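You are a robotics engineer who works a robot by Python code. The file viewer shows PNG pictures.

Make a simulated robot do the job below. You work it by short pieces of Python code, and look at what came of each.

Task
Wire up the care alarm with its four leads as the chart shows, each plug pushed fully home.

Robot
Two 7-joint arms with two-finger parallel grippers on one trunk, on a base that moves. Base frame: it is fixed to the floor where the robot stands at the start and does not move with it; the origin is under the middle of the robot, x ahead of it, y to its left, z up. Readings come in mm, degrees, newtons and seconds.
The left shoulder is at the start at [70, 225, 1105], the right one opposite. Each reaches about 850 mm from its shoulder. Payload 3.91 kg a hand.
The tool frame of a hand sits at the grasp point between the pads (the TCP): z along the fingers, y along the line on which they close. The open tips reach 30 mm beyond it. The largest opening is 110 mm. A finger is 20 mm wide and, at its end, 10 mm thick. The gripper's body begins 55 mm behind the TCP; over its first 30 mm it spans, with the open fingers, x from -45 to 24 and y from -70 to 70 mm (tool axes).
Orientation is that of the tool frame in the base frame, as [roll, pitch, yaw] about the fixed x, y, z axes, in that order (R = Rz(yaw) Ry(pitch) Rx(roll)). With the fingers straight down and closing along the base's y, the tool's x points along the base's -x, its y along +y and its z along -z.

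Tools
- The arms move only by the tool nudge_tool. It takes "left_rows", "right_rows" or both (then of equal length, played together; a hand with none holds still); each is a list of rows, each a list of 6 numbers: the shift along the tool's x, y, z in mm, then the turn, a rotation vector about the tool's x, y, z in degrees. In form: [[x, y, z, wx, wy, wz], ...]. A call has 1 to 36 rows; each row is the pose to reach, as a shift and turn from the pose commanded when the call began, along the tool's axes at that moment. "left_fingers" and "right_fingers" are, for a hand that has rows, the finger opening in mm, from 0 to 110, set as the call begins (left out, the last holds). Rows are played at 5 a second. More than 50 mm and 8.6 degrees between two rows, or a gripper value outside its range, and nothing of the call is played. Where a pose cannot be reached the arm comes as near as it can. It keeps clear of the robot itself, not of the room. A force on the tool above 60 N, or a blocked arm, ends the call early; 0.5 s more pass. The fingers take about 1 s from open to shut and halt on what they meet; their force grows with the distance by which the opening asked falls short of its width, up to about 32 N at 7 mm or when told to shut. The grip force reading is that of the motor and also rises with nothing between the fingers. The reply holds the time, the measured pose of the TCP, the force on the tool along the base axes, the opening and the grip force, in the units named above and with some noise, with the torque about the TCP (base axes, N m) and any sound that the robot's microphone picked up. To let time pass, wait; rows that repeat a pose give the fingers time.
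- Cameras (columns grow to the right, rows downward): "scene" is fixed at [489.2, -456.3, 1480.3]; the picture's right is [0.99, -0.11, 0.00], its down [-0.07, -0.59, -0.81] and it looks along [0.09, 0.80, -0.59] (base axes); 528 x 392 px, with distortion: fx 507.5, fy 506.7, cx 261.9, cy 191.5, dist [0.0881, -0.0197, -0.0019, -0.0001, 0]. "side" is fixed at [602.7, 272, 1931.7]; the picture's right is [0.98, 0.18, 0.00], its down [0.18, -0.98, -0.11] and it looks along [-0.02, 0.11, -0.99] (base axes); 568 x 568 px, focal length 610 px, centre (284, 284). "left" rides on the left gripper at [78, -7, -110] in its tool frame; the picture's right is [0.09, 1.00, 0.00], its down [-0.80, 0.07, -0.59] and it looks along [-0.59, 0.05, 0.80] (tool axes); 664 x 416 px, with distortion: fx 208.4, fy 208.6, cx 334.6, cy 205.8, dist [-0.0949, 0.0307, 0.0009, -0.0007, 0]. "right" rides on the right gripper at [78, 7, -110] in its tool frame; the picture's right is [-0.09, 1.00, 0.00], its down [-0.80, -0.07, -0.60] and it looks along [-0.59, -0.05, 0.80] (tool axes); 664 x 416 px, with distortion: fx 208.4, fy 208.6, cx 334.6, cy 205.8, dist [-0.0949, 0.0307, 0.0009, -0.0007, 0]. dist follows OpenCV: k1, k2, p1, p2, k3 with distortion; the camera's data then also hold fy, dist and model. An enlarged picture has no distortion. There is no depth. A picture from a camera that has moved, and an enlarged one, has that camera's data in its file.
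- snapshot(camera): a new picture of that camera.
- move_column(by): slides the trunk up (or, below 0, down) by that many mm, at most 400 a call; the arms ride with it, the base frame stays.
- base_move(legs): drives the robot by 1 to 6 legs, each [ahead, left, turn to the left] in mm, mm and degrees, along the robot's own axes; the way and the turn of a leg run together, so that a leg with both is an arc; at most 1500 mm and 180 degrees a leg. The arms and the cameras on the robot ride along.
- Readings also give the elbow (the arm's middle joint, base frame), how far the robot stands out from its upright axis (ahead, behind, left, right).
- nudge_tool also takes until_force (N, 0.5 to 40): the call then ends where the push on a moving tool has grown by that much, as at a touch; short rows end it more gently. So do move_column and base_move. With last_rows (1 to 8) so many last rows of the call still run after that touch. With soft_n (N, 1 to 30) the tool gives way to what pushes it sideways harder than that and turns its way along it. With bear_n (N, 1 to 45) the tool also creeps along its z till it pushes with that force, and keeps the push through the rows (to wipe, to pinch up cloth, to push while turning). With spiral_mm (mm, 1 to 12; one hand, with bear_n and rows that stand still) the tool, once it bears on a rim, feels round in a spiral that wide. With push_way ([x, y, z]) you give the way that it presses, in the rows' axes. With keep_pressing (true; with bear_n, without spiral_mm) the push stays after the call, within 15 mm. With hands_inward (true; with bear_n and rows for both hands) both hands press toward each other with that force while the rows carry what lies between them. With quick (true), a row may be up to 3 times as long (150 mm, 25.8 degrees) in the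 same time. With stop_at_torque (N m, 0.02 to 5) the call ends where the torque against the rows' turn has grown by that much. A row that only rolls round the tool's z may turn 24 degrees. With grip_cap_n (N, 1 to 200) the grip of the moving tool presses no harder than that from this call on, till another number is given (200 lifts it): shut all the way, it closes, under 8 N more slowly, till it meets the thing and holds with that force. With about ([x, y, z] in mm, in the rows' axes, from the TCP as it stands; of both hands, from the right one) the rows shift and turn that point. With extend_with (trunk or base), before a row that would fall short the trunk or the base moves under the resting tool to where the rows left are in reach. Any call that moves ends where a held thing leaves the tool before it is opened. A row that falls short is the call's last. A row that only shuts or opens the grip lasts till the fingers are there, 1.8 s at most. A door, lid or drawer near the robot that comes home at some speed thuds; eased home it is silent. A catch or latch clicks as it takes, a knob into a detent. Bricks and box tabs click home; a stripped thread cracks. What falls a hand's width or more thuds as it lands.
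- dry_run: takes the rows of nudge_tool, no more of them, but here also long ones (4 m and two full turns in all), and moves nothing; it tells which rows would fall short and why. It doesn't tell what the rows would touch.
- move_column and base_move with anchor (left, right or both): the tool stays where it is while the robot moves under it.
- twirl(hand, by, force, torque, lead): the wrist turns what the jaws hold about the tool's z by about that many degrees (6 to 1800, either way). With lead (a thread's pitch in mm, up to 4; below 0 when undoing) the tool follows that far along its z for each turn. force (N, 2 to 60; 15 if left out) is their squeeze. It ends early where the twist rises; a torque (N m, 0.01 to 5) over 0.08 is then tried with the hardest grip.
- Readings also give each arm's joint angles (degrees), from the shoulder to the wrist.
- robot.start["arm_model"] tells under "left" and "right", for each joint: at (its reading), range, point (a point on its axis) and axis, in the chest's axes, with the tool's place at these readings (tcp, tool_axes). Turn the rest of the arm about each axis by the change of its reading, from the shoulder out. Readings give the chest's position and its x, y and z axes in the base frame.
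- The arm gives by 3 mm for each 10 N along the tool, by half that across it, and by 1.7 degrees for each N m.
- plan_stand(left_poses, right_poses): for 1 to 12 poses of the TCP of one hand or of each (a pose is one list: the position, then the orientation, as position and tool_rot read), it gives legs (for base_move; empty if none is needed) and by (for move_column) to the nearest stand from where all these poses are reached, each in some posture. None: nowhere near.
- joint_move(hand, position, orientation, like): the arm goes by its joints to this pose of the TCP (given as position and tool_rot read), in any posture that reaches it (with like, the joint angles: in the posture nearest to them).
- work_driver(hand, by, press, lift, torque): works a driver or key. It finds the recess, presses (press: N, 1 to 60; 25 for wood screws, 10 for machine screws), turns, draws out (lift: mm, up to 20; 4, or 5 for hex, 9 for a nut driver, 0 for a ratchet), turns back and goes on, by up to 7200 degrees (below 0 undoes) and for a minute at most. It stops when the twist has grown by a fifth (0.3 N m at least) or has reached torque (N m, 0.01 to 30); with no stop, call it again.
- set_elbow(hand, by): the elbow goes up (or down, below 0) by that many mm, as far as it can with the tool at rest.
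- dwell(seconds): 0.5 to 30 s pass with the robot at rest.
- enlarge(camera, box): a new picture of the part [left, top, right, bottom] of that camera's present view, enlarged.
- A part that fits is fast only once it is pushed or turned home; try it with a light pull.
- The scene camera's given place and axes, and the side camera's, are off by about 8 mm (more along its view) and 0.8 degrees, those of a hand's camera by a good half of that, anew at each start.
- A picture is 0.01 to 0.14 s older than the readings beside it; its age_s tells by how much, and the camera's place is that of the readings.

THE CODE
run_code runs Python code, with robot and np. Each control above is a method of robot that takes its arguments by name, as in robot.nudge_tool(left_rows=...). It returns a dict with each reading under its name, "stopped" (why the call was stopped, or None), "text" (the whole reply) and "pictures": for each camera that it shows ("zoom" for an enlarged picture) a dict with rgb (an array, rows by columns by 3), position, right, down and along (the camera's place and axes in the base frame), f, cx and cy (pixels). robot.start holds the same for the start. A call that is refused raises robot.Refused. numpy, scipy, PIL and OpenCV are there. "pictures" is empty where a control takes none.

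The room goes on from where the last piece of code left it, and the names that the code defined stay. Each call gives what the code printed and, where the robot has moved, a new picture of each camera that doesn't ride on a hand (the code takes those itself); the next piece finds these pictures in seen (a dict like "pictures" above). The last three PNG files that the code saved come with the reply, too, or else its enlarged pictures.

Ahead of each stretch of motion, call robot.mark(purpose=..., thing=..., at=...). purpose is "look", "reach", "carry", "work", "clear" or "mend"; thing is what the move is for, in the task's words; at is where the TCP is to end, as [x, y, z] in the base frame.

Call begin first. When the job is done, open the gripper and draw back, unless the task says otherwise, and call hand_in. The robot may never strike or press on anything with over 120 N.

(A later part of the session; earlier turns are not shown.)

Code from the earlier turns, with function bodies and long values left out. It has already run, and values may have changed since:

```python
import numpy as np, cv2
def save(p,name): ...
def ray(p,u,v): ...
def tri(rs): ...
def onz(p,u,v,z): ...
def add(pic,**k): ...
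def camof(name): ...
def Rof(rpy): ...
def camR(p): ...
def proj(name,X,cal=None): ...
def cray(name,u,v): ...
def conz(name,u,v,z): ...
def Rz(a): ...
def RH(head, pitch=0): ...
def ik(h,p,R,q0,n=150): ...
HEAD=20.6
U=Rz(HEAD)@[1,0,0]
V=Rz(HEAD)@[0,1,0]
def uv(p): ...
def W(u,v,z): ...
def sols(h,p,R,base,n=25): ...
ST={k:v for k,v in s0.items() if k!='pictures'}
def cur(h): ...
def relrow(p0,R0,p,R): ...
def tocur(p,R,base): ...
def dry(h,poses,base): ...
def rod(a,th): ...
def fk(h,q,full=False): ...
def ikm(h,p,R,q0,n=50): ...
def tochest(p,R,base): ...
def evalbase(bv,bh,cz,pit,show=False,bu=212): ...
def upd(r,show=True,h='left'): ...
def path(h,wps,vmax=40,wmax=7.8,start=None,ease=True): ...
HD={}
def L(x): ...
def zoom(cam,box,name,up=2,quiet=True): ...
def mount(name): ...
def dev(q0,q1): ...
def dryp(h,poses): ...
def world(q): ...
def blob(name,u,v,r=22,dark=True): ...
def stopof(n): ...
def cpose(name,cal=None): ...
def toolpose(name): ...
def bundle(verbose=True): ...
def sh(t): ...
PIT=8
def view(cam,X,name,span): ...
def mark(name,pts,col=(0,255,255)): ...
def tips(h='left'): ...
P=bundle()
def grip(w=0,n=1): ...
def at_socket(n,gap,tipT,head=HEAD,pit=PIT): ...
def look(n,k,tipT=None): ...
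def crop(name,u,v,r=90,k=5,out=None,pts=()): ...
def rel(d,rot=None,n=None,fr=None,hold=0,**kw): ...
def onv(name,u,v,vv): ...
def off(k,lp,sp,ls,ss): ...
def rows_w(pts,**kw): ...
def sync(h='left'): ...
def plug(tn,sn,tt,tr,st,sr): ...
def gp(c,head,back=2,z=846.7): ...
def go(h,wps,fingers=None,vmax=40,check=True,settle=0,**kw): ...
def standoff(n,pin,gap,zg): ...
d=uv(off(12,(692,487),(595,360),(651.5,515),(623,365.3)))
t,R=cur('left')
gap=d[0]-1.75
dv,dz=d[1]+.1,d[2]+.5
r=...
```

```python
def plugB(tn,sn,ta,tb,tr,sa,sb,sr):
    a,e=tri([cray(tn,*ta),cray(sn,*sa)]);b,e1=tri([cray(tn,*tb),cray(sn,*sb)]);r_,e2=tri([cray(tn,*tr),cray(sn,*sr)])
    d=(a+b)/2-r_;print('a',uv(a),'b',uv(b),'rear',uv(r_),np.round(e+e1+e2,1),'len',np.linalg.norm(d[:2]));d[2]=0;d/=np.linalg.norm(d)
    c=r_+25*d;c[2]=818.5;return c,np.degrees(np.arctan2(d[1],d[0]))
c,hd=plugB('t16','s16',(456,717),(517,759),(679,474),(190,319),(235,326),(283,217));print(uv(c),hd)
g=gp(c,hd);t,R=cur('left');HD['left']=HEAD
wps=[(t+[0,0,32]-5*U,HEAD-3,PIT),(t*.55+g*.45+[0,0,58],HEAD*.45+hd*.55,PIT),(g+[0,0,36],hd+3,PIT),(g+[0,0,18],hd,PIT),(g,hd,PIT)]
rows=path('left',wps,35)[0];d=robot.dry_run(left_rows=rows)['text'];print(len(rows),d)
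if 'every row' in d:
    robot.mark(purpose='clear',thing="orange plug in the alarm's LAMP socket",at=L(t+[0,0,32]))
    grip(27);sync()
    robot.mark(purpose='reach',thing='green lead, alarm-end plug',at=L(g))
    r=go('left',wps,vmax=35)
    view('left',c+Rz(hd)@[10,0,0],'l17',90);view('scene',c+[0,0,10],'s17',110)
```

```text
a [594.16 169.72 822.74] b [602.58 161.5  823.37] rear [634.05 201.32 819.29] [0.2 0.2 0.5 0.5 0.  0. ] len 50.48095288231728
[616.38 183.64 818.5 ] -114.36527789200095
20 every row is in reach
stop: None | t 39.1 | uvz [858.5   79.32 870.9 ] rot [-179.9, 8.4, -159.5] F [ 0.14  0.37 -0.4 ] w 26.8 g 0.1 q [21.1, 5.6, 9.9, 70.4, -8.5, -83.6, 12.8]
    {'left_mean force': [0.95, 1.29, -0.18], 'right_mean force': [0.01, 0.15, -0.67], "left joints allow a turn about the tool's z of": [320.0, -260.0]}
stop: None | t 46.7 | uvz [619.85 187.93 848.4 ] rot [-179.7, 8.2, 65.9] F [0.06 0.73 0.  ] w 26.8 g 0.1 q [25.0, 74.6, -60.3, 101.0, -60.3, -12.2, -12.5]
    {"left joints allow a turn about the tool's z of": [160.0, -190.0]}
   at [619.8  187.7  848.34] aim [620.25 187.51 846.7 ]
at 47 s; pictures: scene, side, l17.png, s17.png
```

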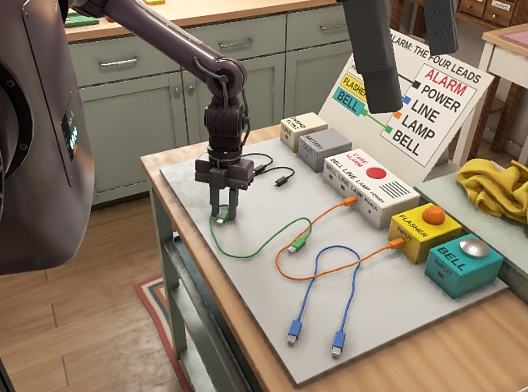

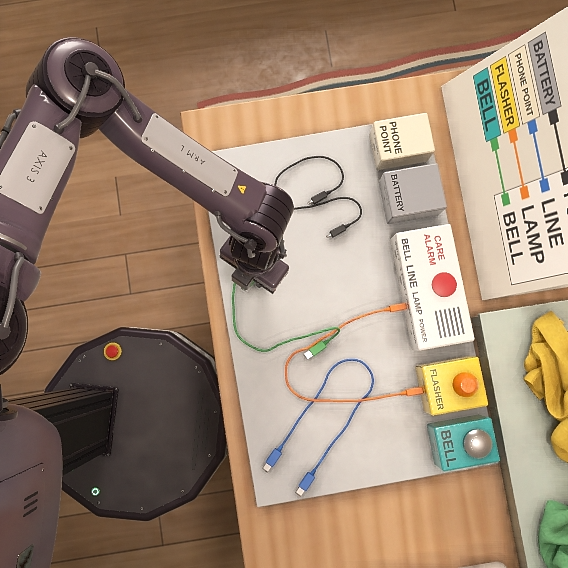

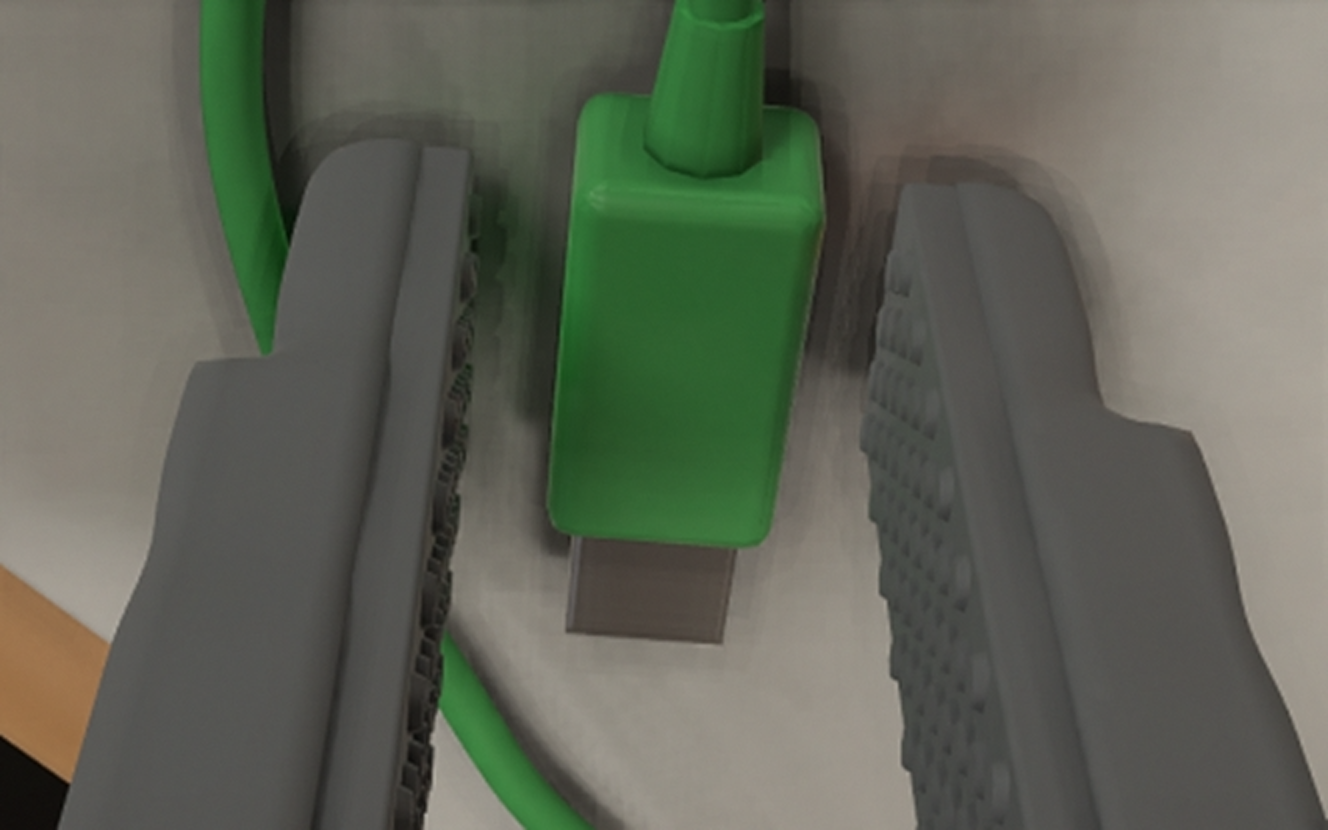

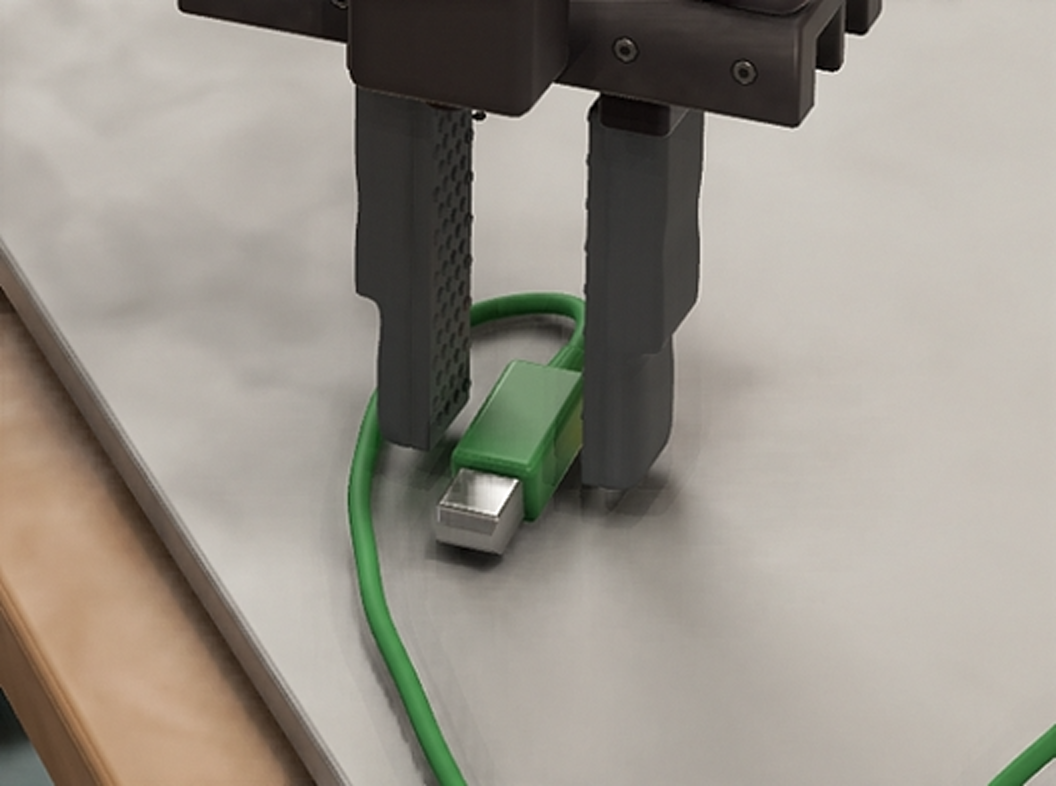

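```python
r=upd(robot.nudge_tool(left_rows=[[0,0,1,0,0,0]]*3,left_fingers=0));t,R=sync();print(uv(t))
if ST['left_grasp_force']<25: grip(0);t,R=sync()
view('left',c+Rz(hd)@[10,0,0],'l18',90)
zg=t[2]
tg=standoff('aBELL',12,5,zg)
wps=[(t+[0,0,22],hd+4,PIT),(W(690,160,zg+48),hd*.4+HEAD*.6,PIT),(tg-42*U+[0,0,6],HEAD-3,PIT),(tg-16*U,HEAD,PIT),(tg,HEAD,PIT)]
rows=path('left',wps,28)[0];print(len(rows),robot.dry_run(left_rows=rows)['text'])
```

```text
stop: None | t 47.8 | uvz [620.52 186.29 847.7 ] rot [-179.7, 8.3, 65.9] F [-0.53 -0.55 -0.4 ] w 14.6 g 31.9 q [25.0, 74.4, -60.3, 100.8, -60.4, -12.2, -12.4]
    {'left_mean force': [-0.21, 0.31, 0.18], 'right_mean force': [0.31, 0.06, -0.06], "left joints allow a turn about the tool's z of": [160.0, -190.0]}
[620.13 187.06 847.96]
21 every row is in reach
at 48 s; pictures: scene, side, l18.png
```

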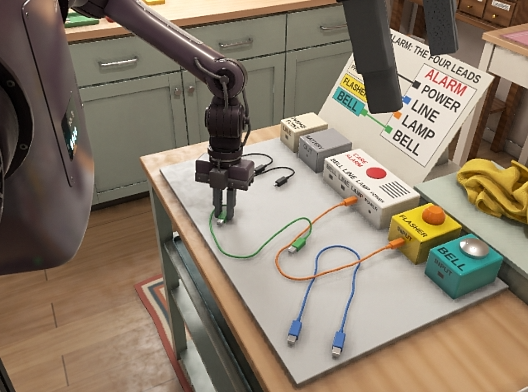

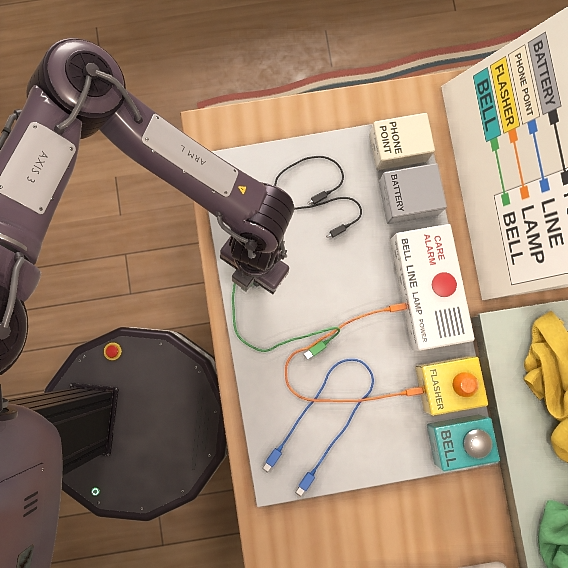

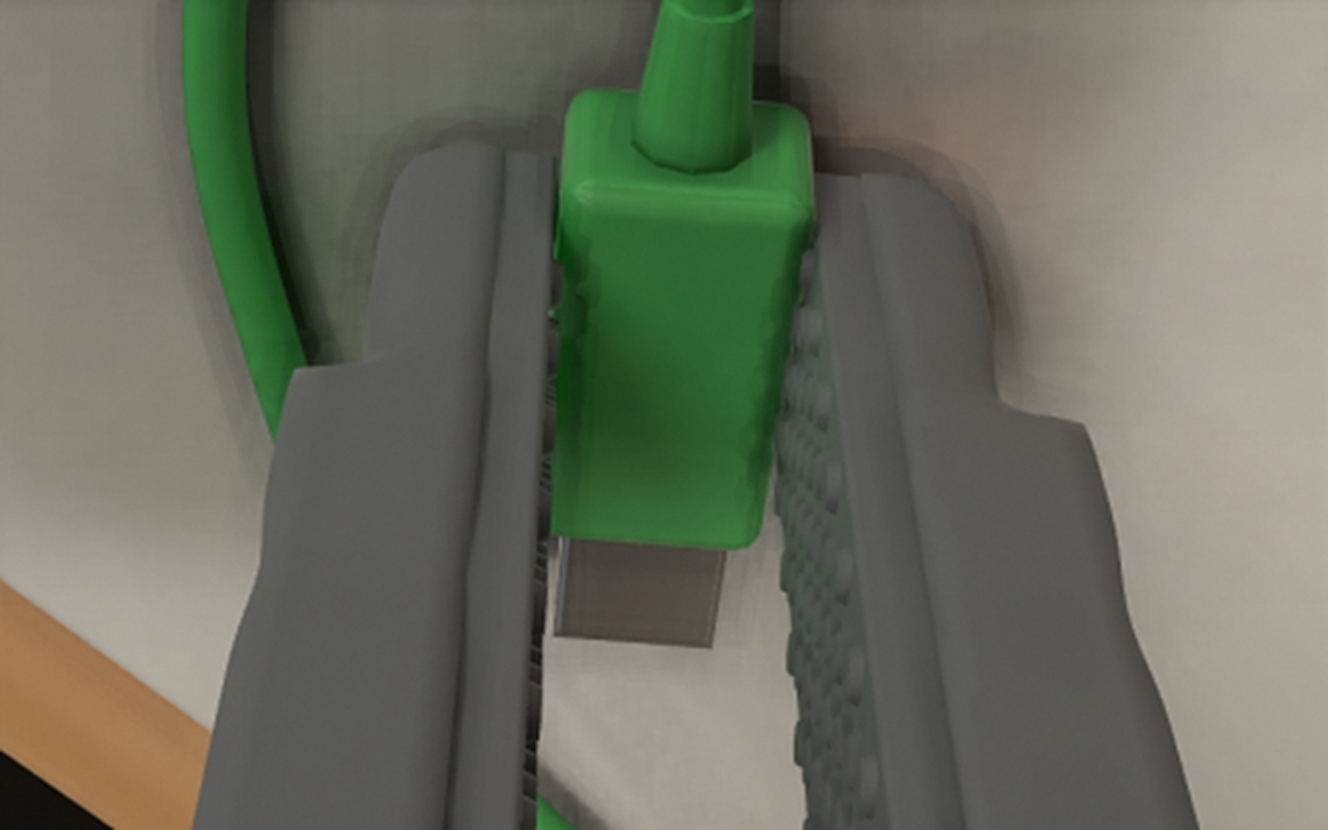

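```python
def canpush(wps,tg,vmax=28):
    rows=path('left',wps,vmax)[0];p0,R0=cur('left')
    d=robot.dry_run(left_rows=rows+[relrow(p0,R0,tg+24*U,RH(HEAD,PIT))])['text'];print(len(rows),d);return 'every row' in d
if canpush(wps,tg):
    robot.mark(purpose='carry',thing="green plug to the alarm's BELL socket",at=L(tg))
    r=go('left',wps,vmax=28,settle=1)
    look('aBELL',19)
```

```text
21 every row is in reach
stop: None | t 52.5 | uvz [840.65 175.65 873.6 ] rot [179.8, 8.2, -159.8] F [ 0.9  -0.45 -0.5 ] w 14.6 g 32.0 q [41.2, 49.0, -46.4, 62.7, -68.3, -29.1, 99.4]
    {"left joints allow a turn about the tool's z of": [310.0, -330.0]}
   at [840.31 176.69 872.78] aim [841.84 177.36 872.26]
l19 [[649.2, 527.0]]
s19 [[621.0, 365.7]]
at 52 s; pictures: scene, side, l19.png, s19.png
```

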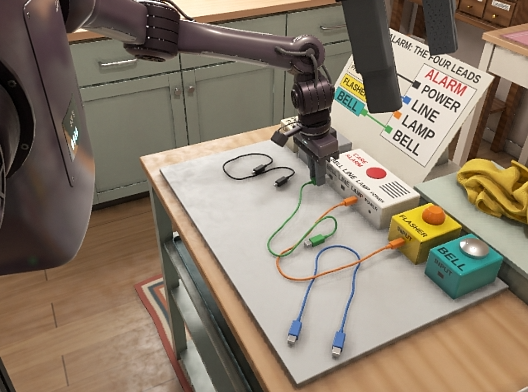

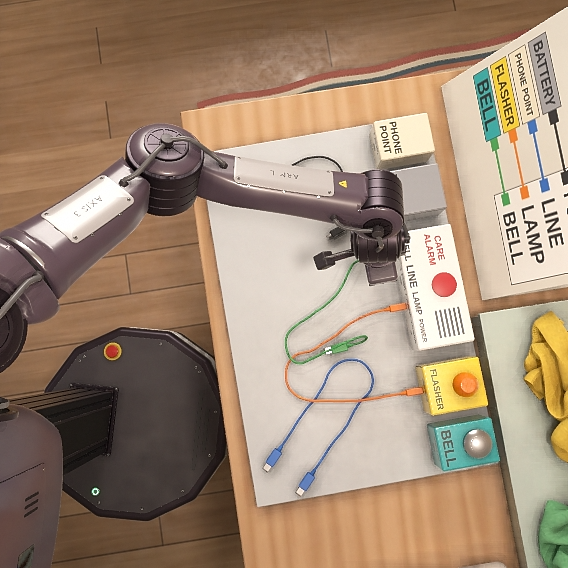

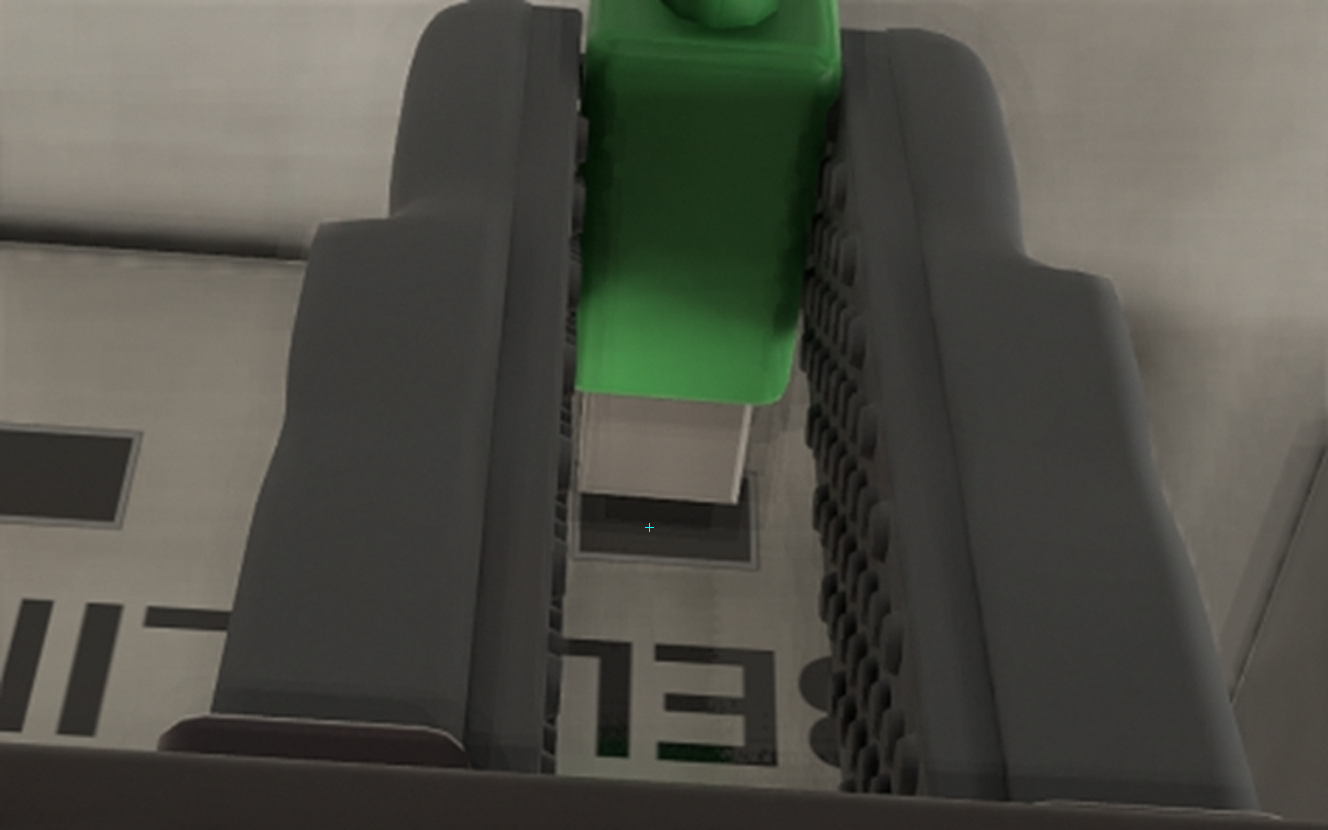

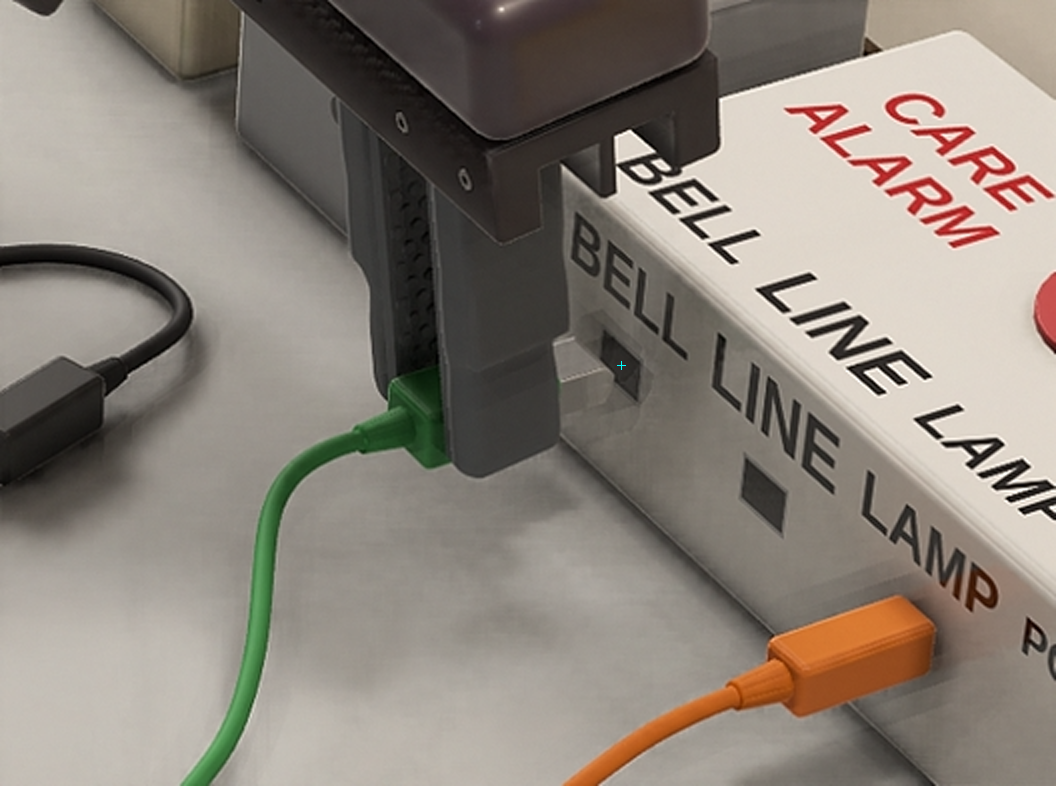

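```python
crop('s19',600,368,64,8);crop('l19',665,505,130,4)
```

```text
s19 origin 536 320 scale 8
l19 origin 535 407 scale 4
at 52 s; pictures: s19_c.png, l19_c.png
```

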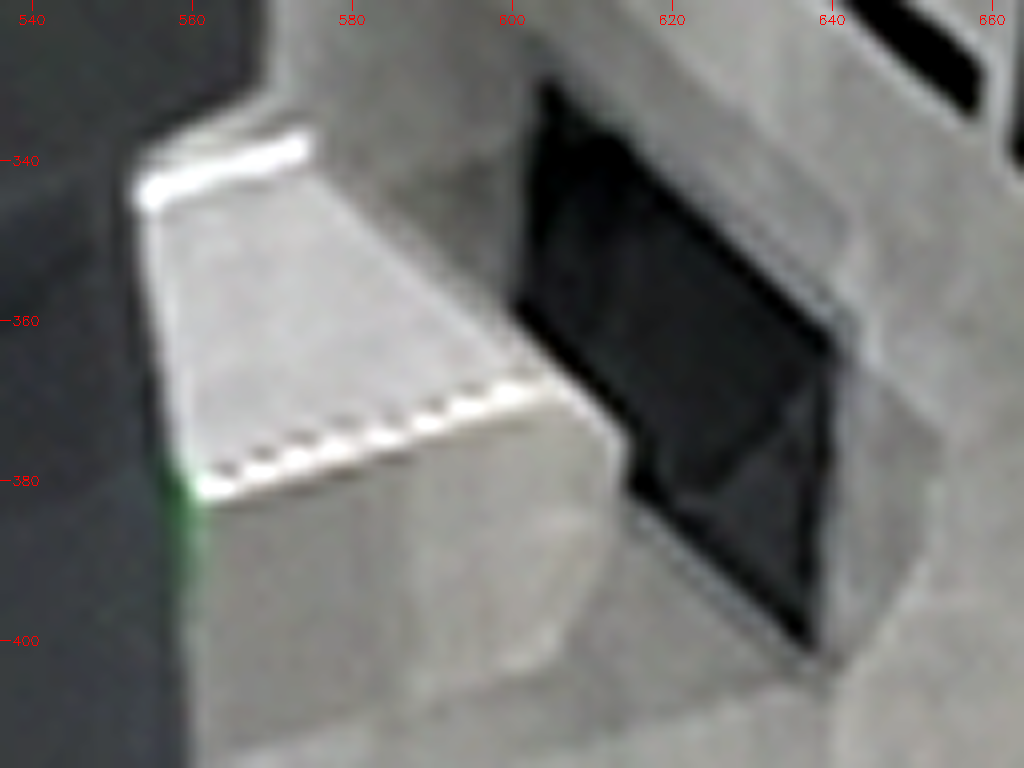

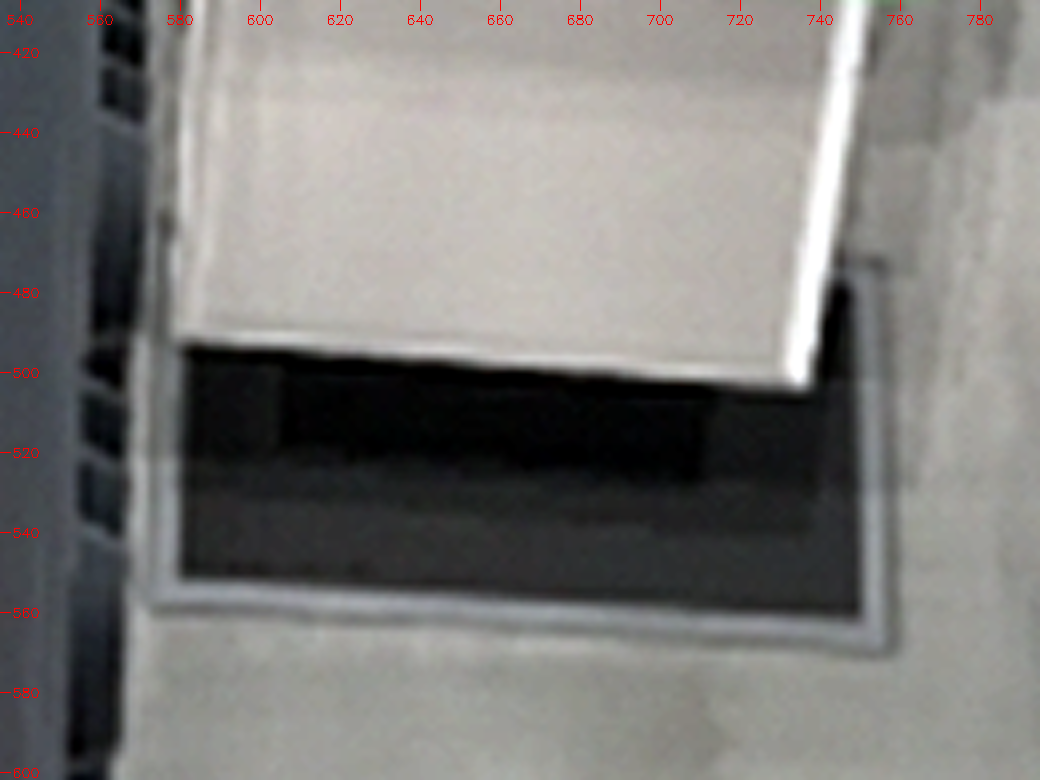

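```python
def offB(k,lp,sp,ls,ss,rear=None):
    A=[tri([cray('l%d'%k,*lp[i]),cray('s%d'%k,*sp[i])]) for i in (0,1)];B=[tri([cray('l%d'%k,*ls[i]),cray('s%d'%k,*ss[i])]) for i in (0,1)]
    for x,e in A+B: print('  ',uv(x),round(e[0],2))
    a=(A[0][0]+A[1][0])/2;b=(B[0][0]+B[1][0])/2
    if rear is not None:
        rr=onv('s%d'%k,*rear,a@V);print('rear',uv(rr),'pitch',np.degrees(np.arctan2(a[2]-4-rr[2],(a-rr)@U)))
    d=uv(b-a)-[0,0,.5];print('head->socket',d);return d
d=offB(19,[(578,492.5),(737.5,504.5)],[(606,368),(574,337)],[(580,551),(750.5,562)],[(640.5,363.5),(604,330)],rear=(361,438))
```

```text
[872.45 171.89 847.77] 0.32
   [872.92 183.65 847.61] 0.38
   [880.83 172.46 845.82] 0.39
   [881.2  185.53 845.56] 0.41
rear [822.08 177.77 844.08] pitch -0.4428331441470587
head->socket [ 8.33  1.22 -2.5 ]
at 52 s; pictures: none, as the robot has not moved
```

```python
t,R=cur('left')
robot.mark(purpose='work',thing="green plug into the alarm's BELL socket",at=L(t+W(d[0]+10,d[1],d[2])))
gap=d[0]-2;dv,dz=d[1],d[2]+.3
r=rows_w([(gap*.35,dv*.8,dz*.8),(gap-1.7,dv,dz)]+[(gap+u,dv,dz) for u in (-.3,1.2,2.7,4.2,6)],until_force=6)
look('aBELL',20)
```

```text
stop: stopped in row 6 (left hand): the force on the tool changed by as much as was asked; the commanded pose now lies on the row's line, as far along as the tool got | t 54.1 | uvz [848.53 179.   871.2 ] rot [-179.9, 8.4, -159.8] F [ 0.55 -0.53  1.1 ] w 14.6 g 32.0 q [42.5, 47.8, -46.7, 59.4, -67.7, -28.8, 97.2]
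    {"left joints allow a turn about the tool's z of": [310.0, -330.0], 'stopped in row 6 (left hand)': "the force on the tool changed by as much as was asked; the commanded pose now lies on the row's line, as far along as the tool got"}
   moved [ 7.81  1.79 -2.76] asked (np.float64(12.330083172617128), np.float64(1.2191840737642012), np.float64(-2.198755880224394)) now [848.12 178.48 870.02] [-179.96    8.36 -159.79] M [-0.02, -0.03, -0.02] meanF [0. 0. 0.]
l20 [[649.5, 534.0]]
s20 [[621.0, 365.7]]
at 54 s; pictures: scene, side, l20.png, s20.png
```

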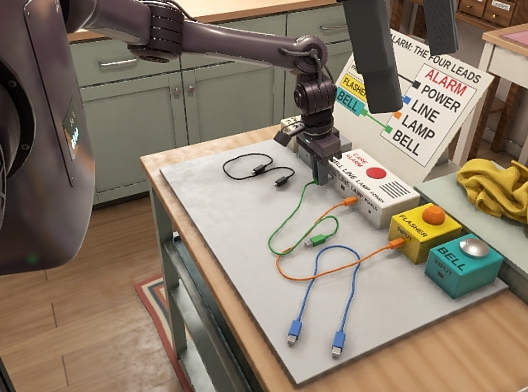

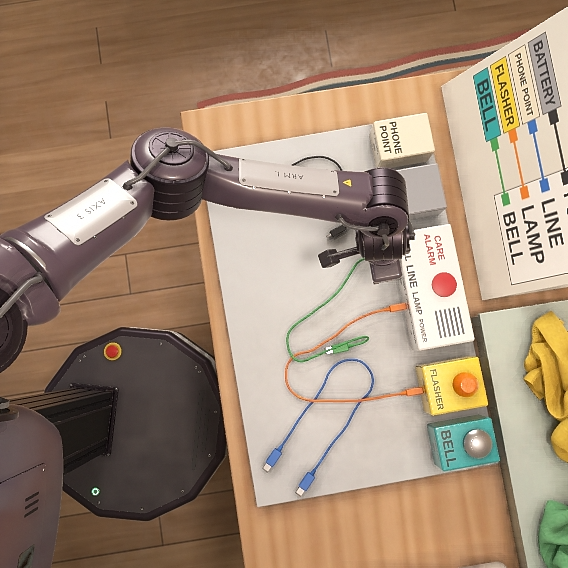

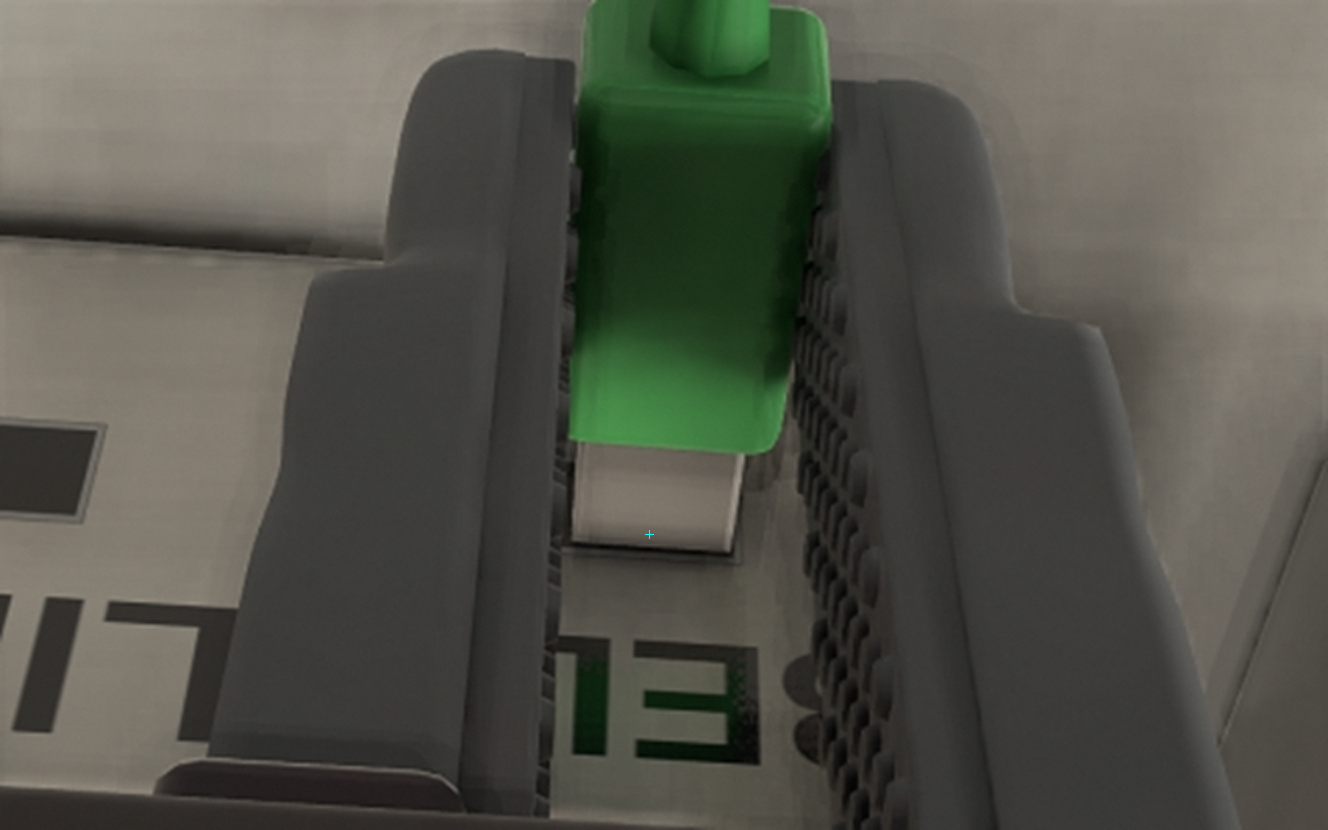

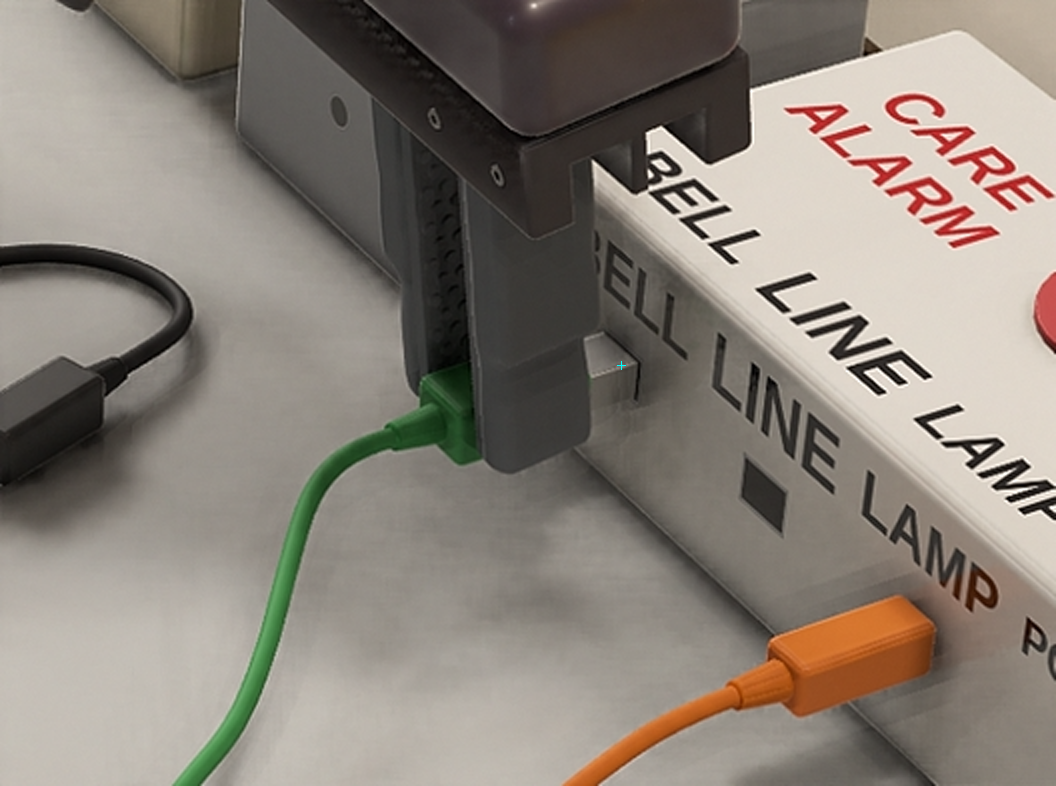

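```python
crop('s20',612,368,56,9);crop('l20',655,510,130,4)
```

```text
s20 origin 556 326 scale 9
l20 origin 525 412 scale 4
at 54 s; pictures: s20_c.png, l20_c.png
```

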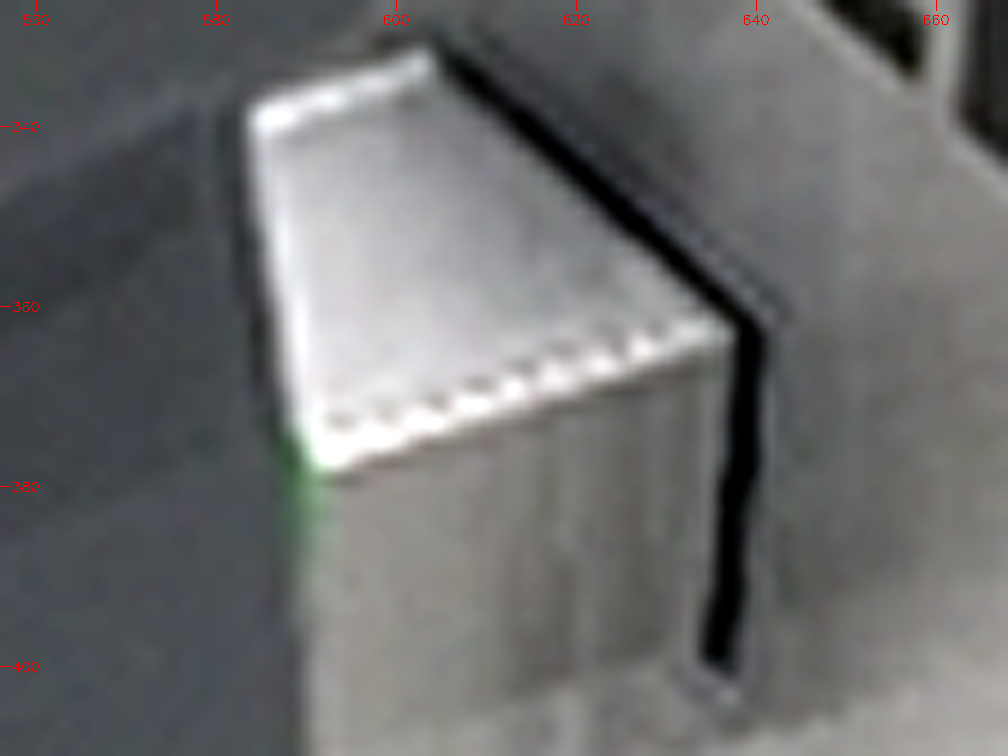

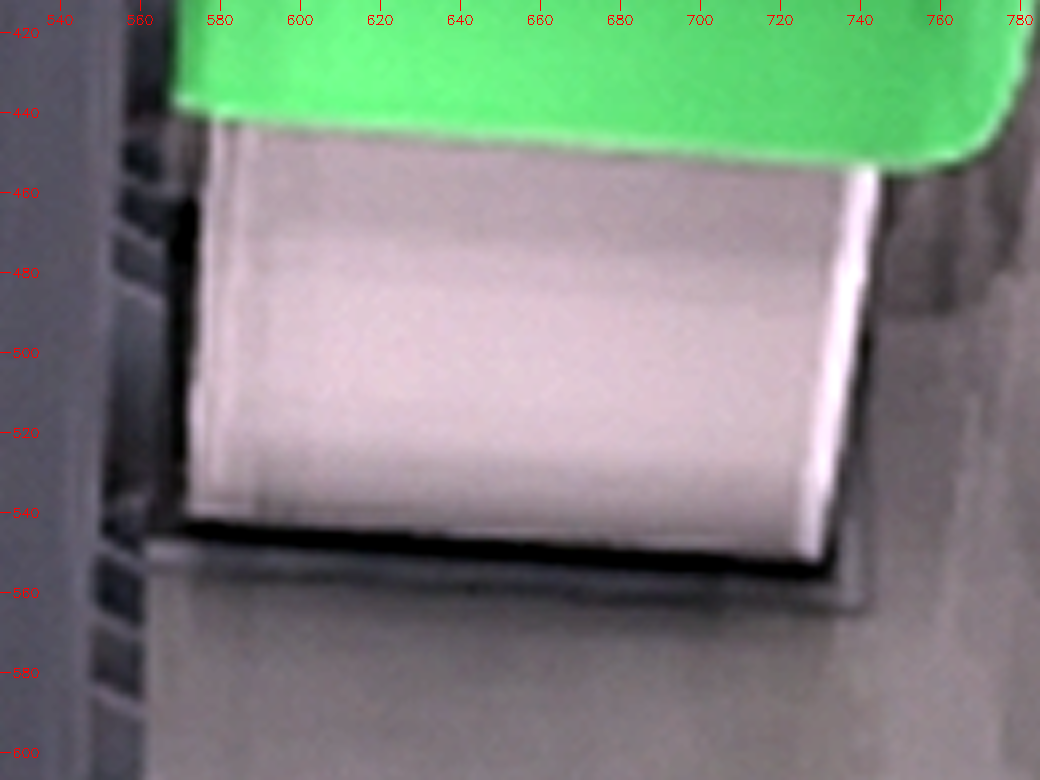

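```python
r=rows_w([(u,-.25,.35) for u in (.5,2,3.5,5,6.5,8,9.5,11,12.2,13.2,14)],until_force=18)
look('aBELL',21)
```

```text
stop: None | t 56.7 | uvz [857.09 178.45 870.4 ] rot [-179.9, 7.7, -159.6] F [-6.73 -2.28  1.3 ] w 14.6 g 32.0 q [45.1, 45.4, -47.2, 54.1, -68.1, -28.6, 94.8]
    {"left joints allow a turn about the tool's z of": [310.0, -320.0], 'heard': 'snap'}
   moved [9.61 0.24 0.25] asked (14, -0.25, 0.35) now [857.73 178.72 870.27] [-179.88    7.73 -159.55] M [-0.14, 0.14, -0.06] meanF [0. 0. 0.]
l21 [[645.9, 551.6]]
s21 [[621.0, 365.7]]
at 57 s; pictures: scene, side, l21.png, s21.png
```

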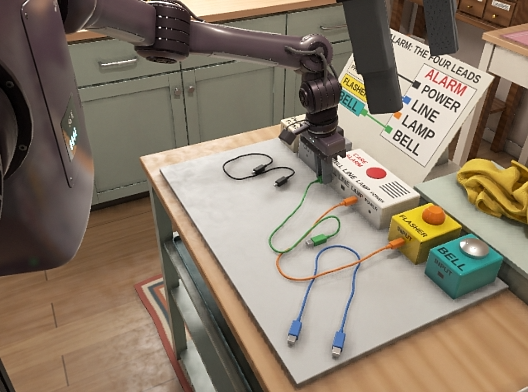

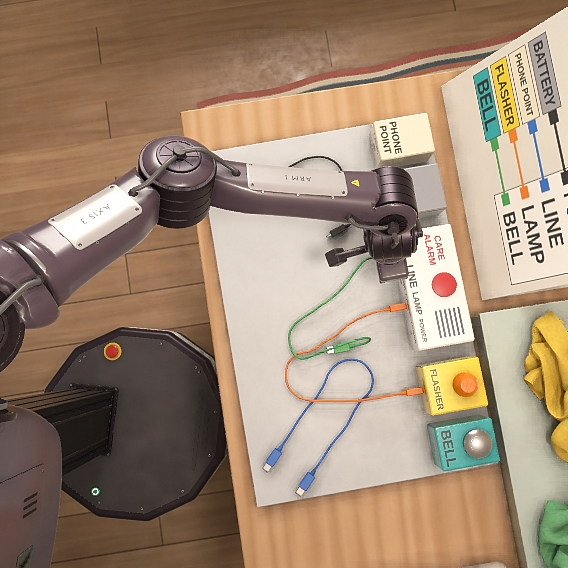

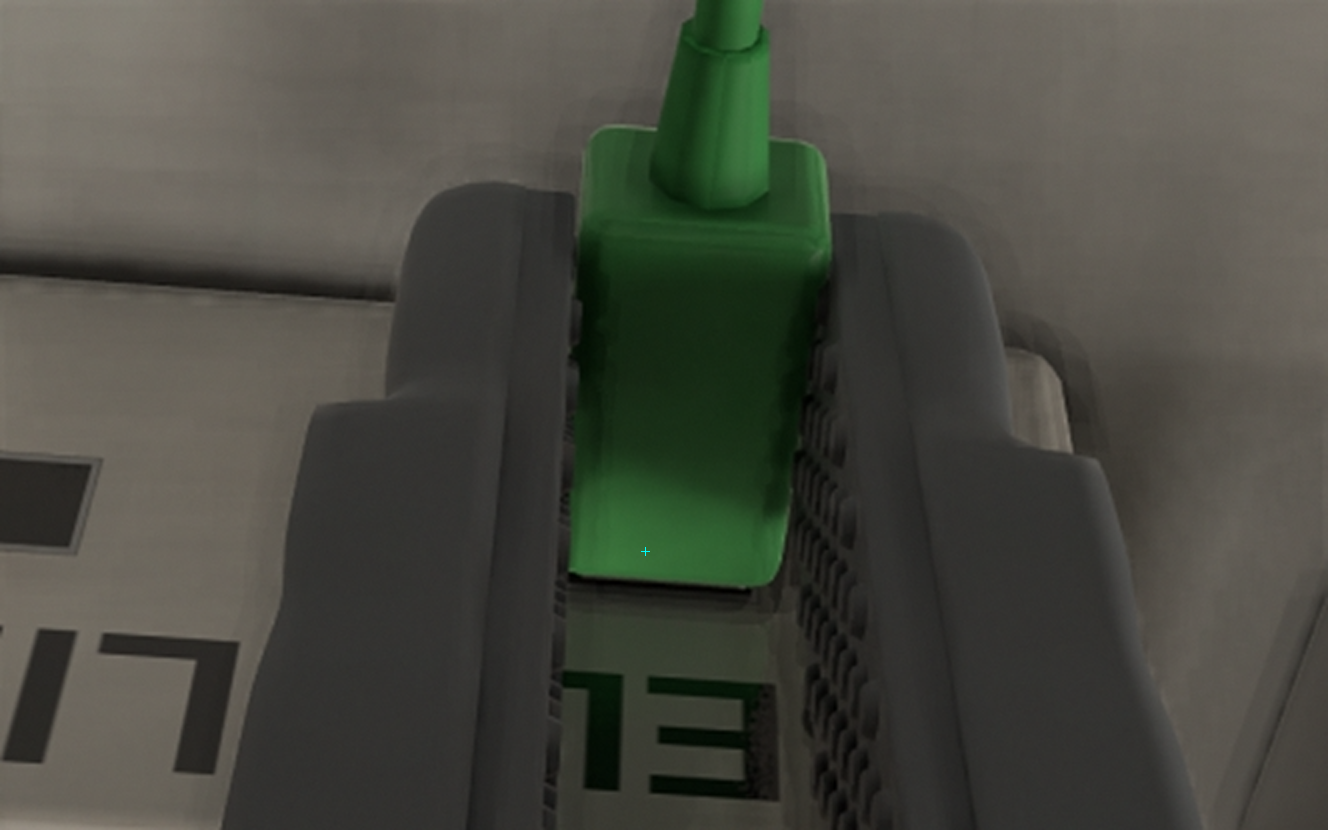

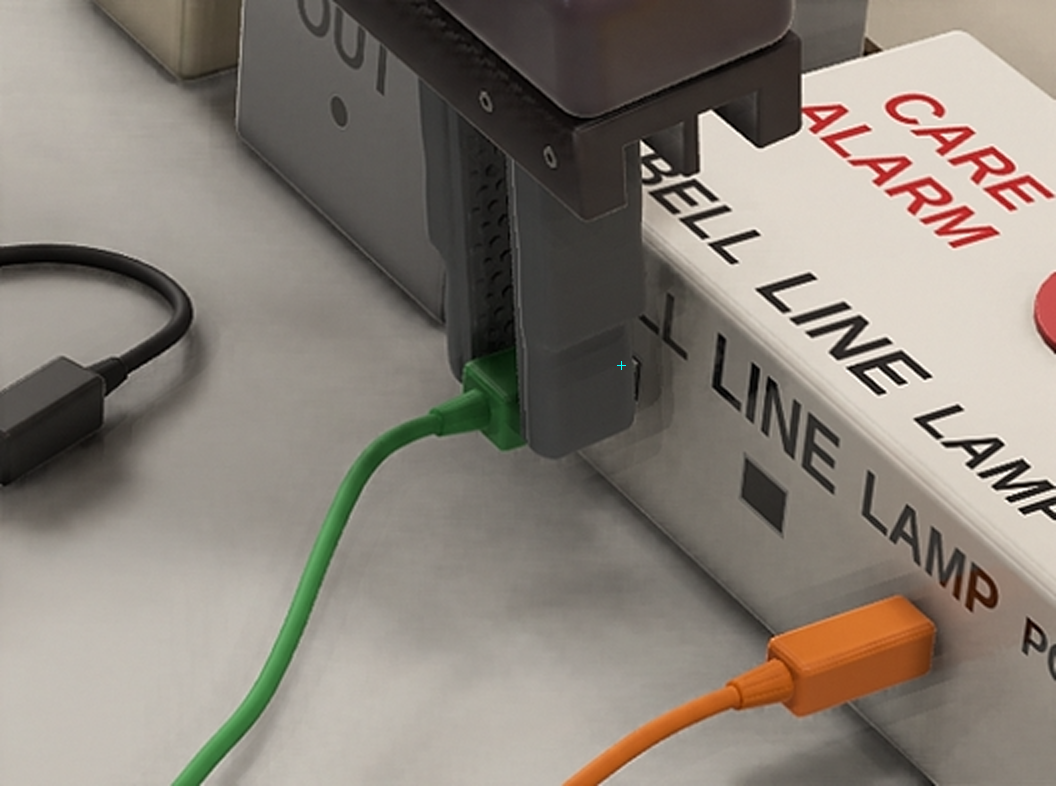

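```python
def rearU(name,u,v,n):
    x=onv(name,u,v,P[n]@V);o,d=cray(name,u,v);y=o+d*(P[n][2]-o[2])/d[2]
    print(n,'rear to face',round(P[n]@U-x@U,2),'dz',round(x[2]-P[n][2],2))
rearU('s21',737,695,'aLAMP');rearU('s21',435,422,'aBELL')
r=rows_w([(u,-.2,0) for u in (1.3,2.6,3.6,3.6)],until_force=10)
look('aBELL',22)
crop('s21',470,410,70,6);crop('s22',470,410,70,6)
```

```text
aLAMP rear to face 39.07 dz -0.55
aBELL rear to face 41.96 dz 0.0
stop: None | t 57.7 | uvz [859.89 178.79 871.  ] rot [-180.0, 7.5, -159.4] F [-12.24  -2.45   2.4 ] w 14.6 g 32.0 q [45.9, 44.6, -47.4, 52.4, -68.3, -28.7, 94.2]
    {"left joints allow a turn about the tool's z of": [310.0, -320.0]}
   moved [ 2.14 -0.31  0.46] asked (3.6, -0.2, 0) now [859.88 178.41 870.73] [-179.89    7.43 -159.41] M [-0.14, 0.23, -0.05] meanF [0. 0. 0.]
l22 [[649.0, 549.1]]
s22 [[621.0, 365.7]]
s21 origin 400 357 scale 6
s22 origin 400 357 scale 6
at 58 s; pictures: scene, side, s22.png, s21_c.png, s22_c.png
```

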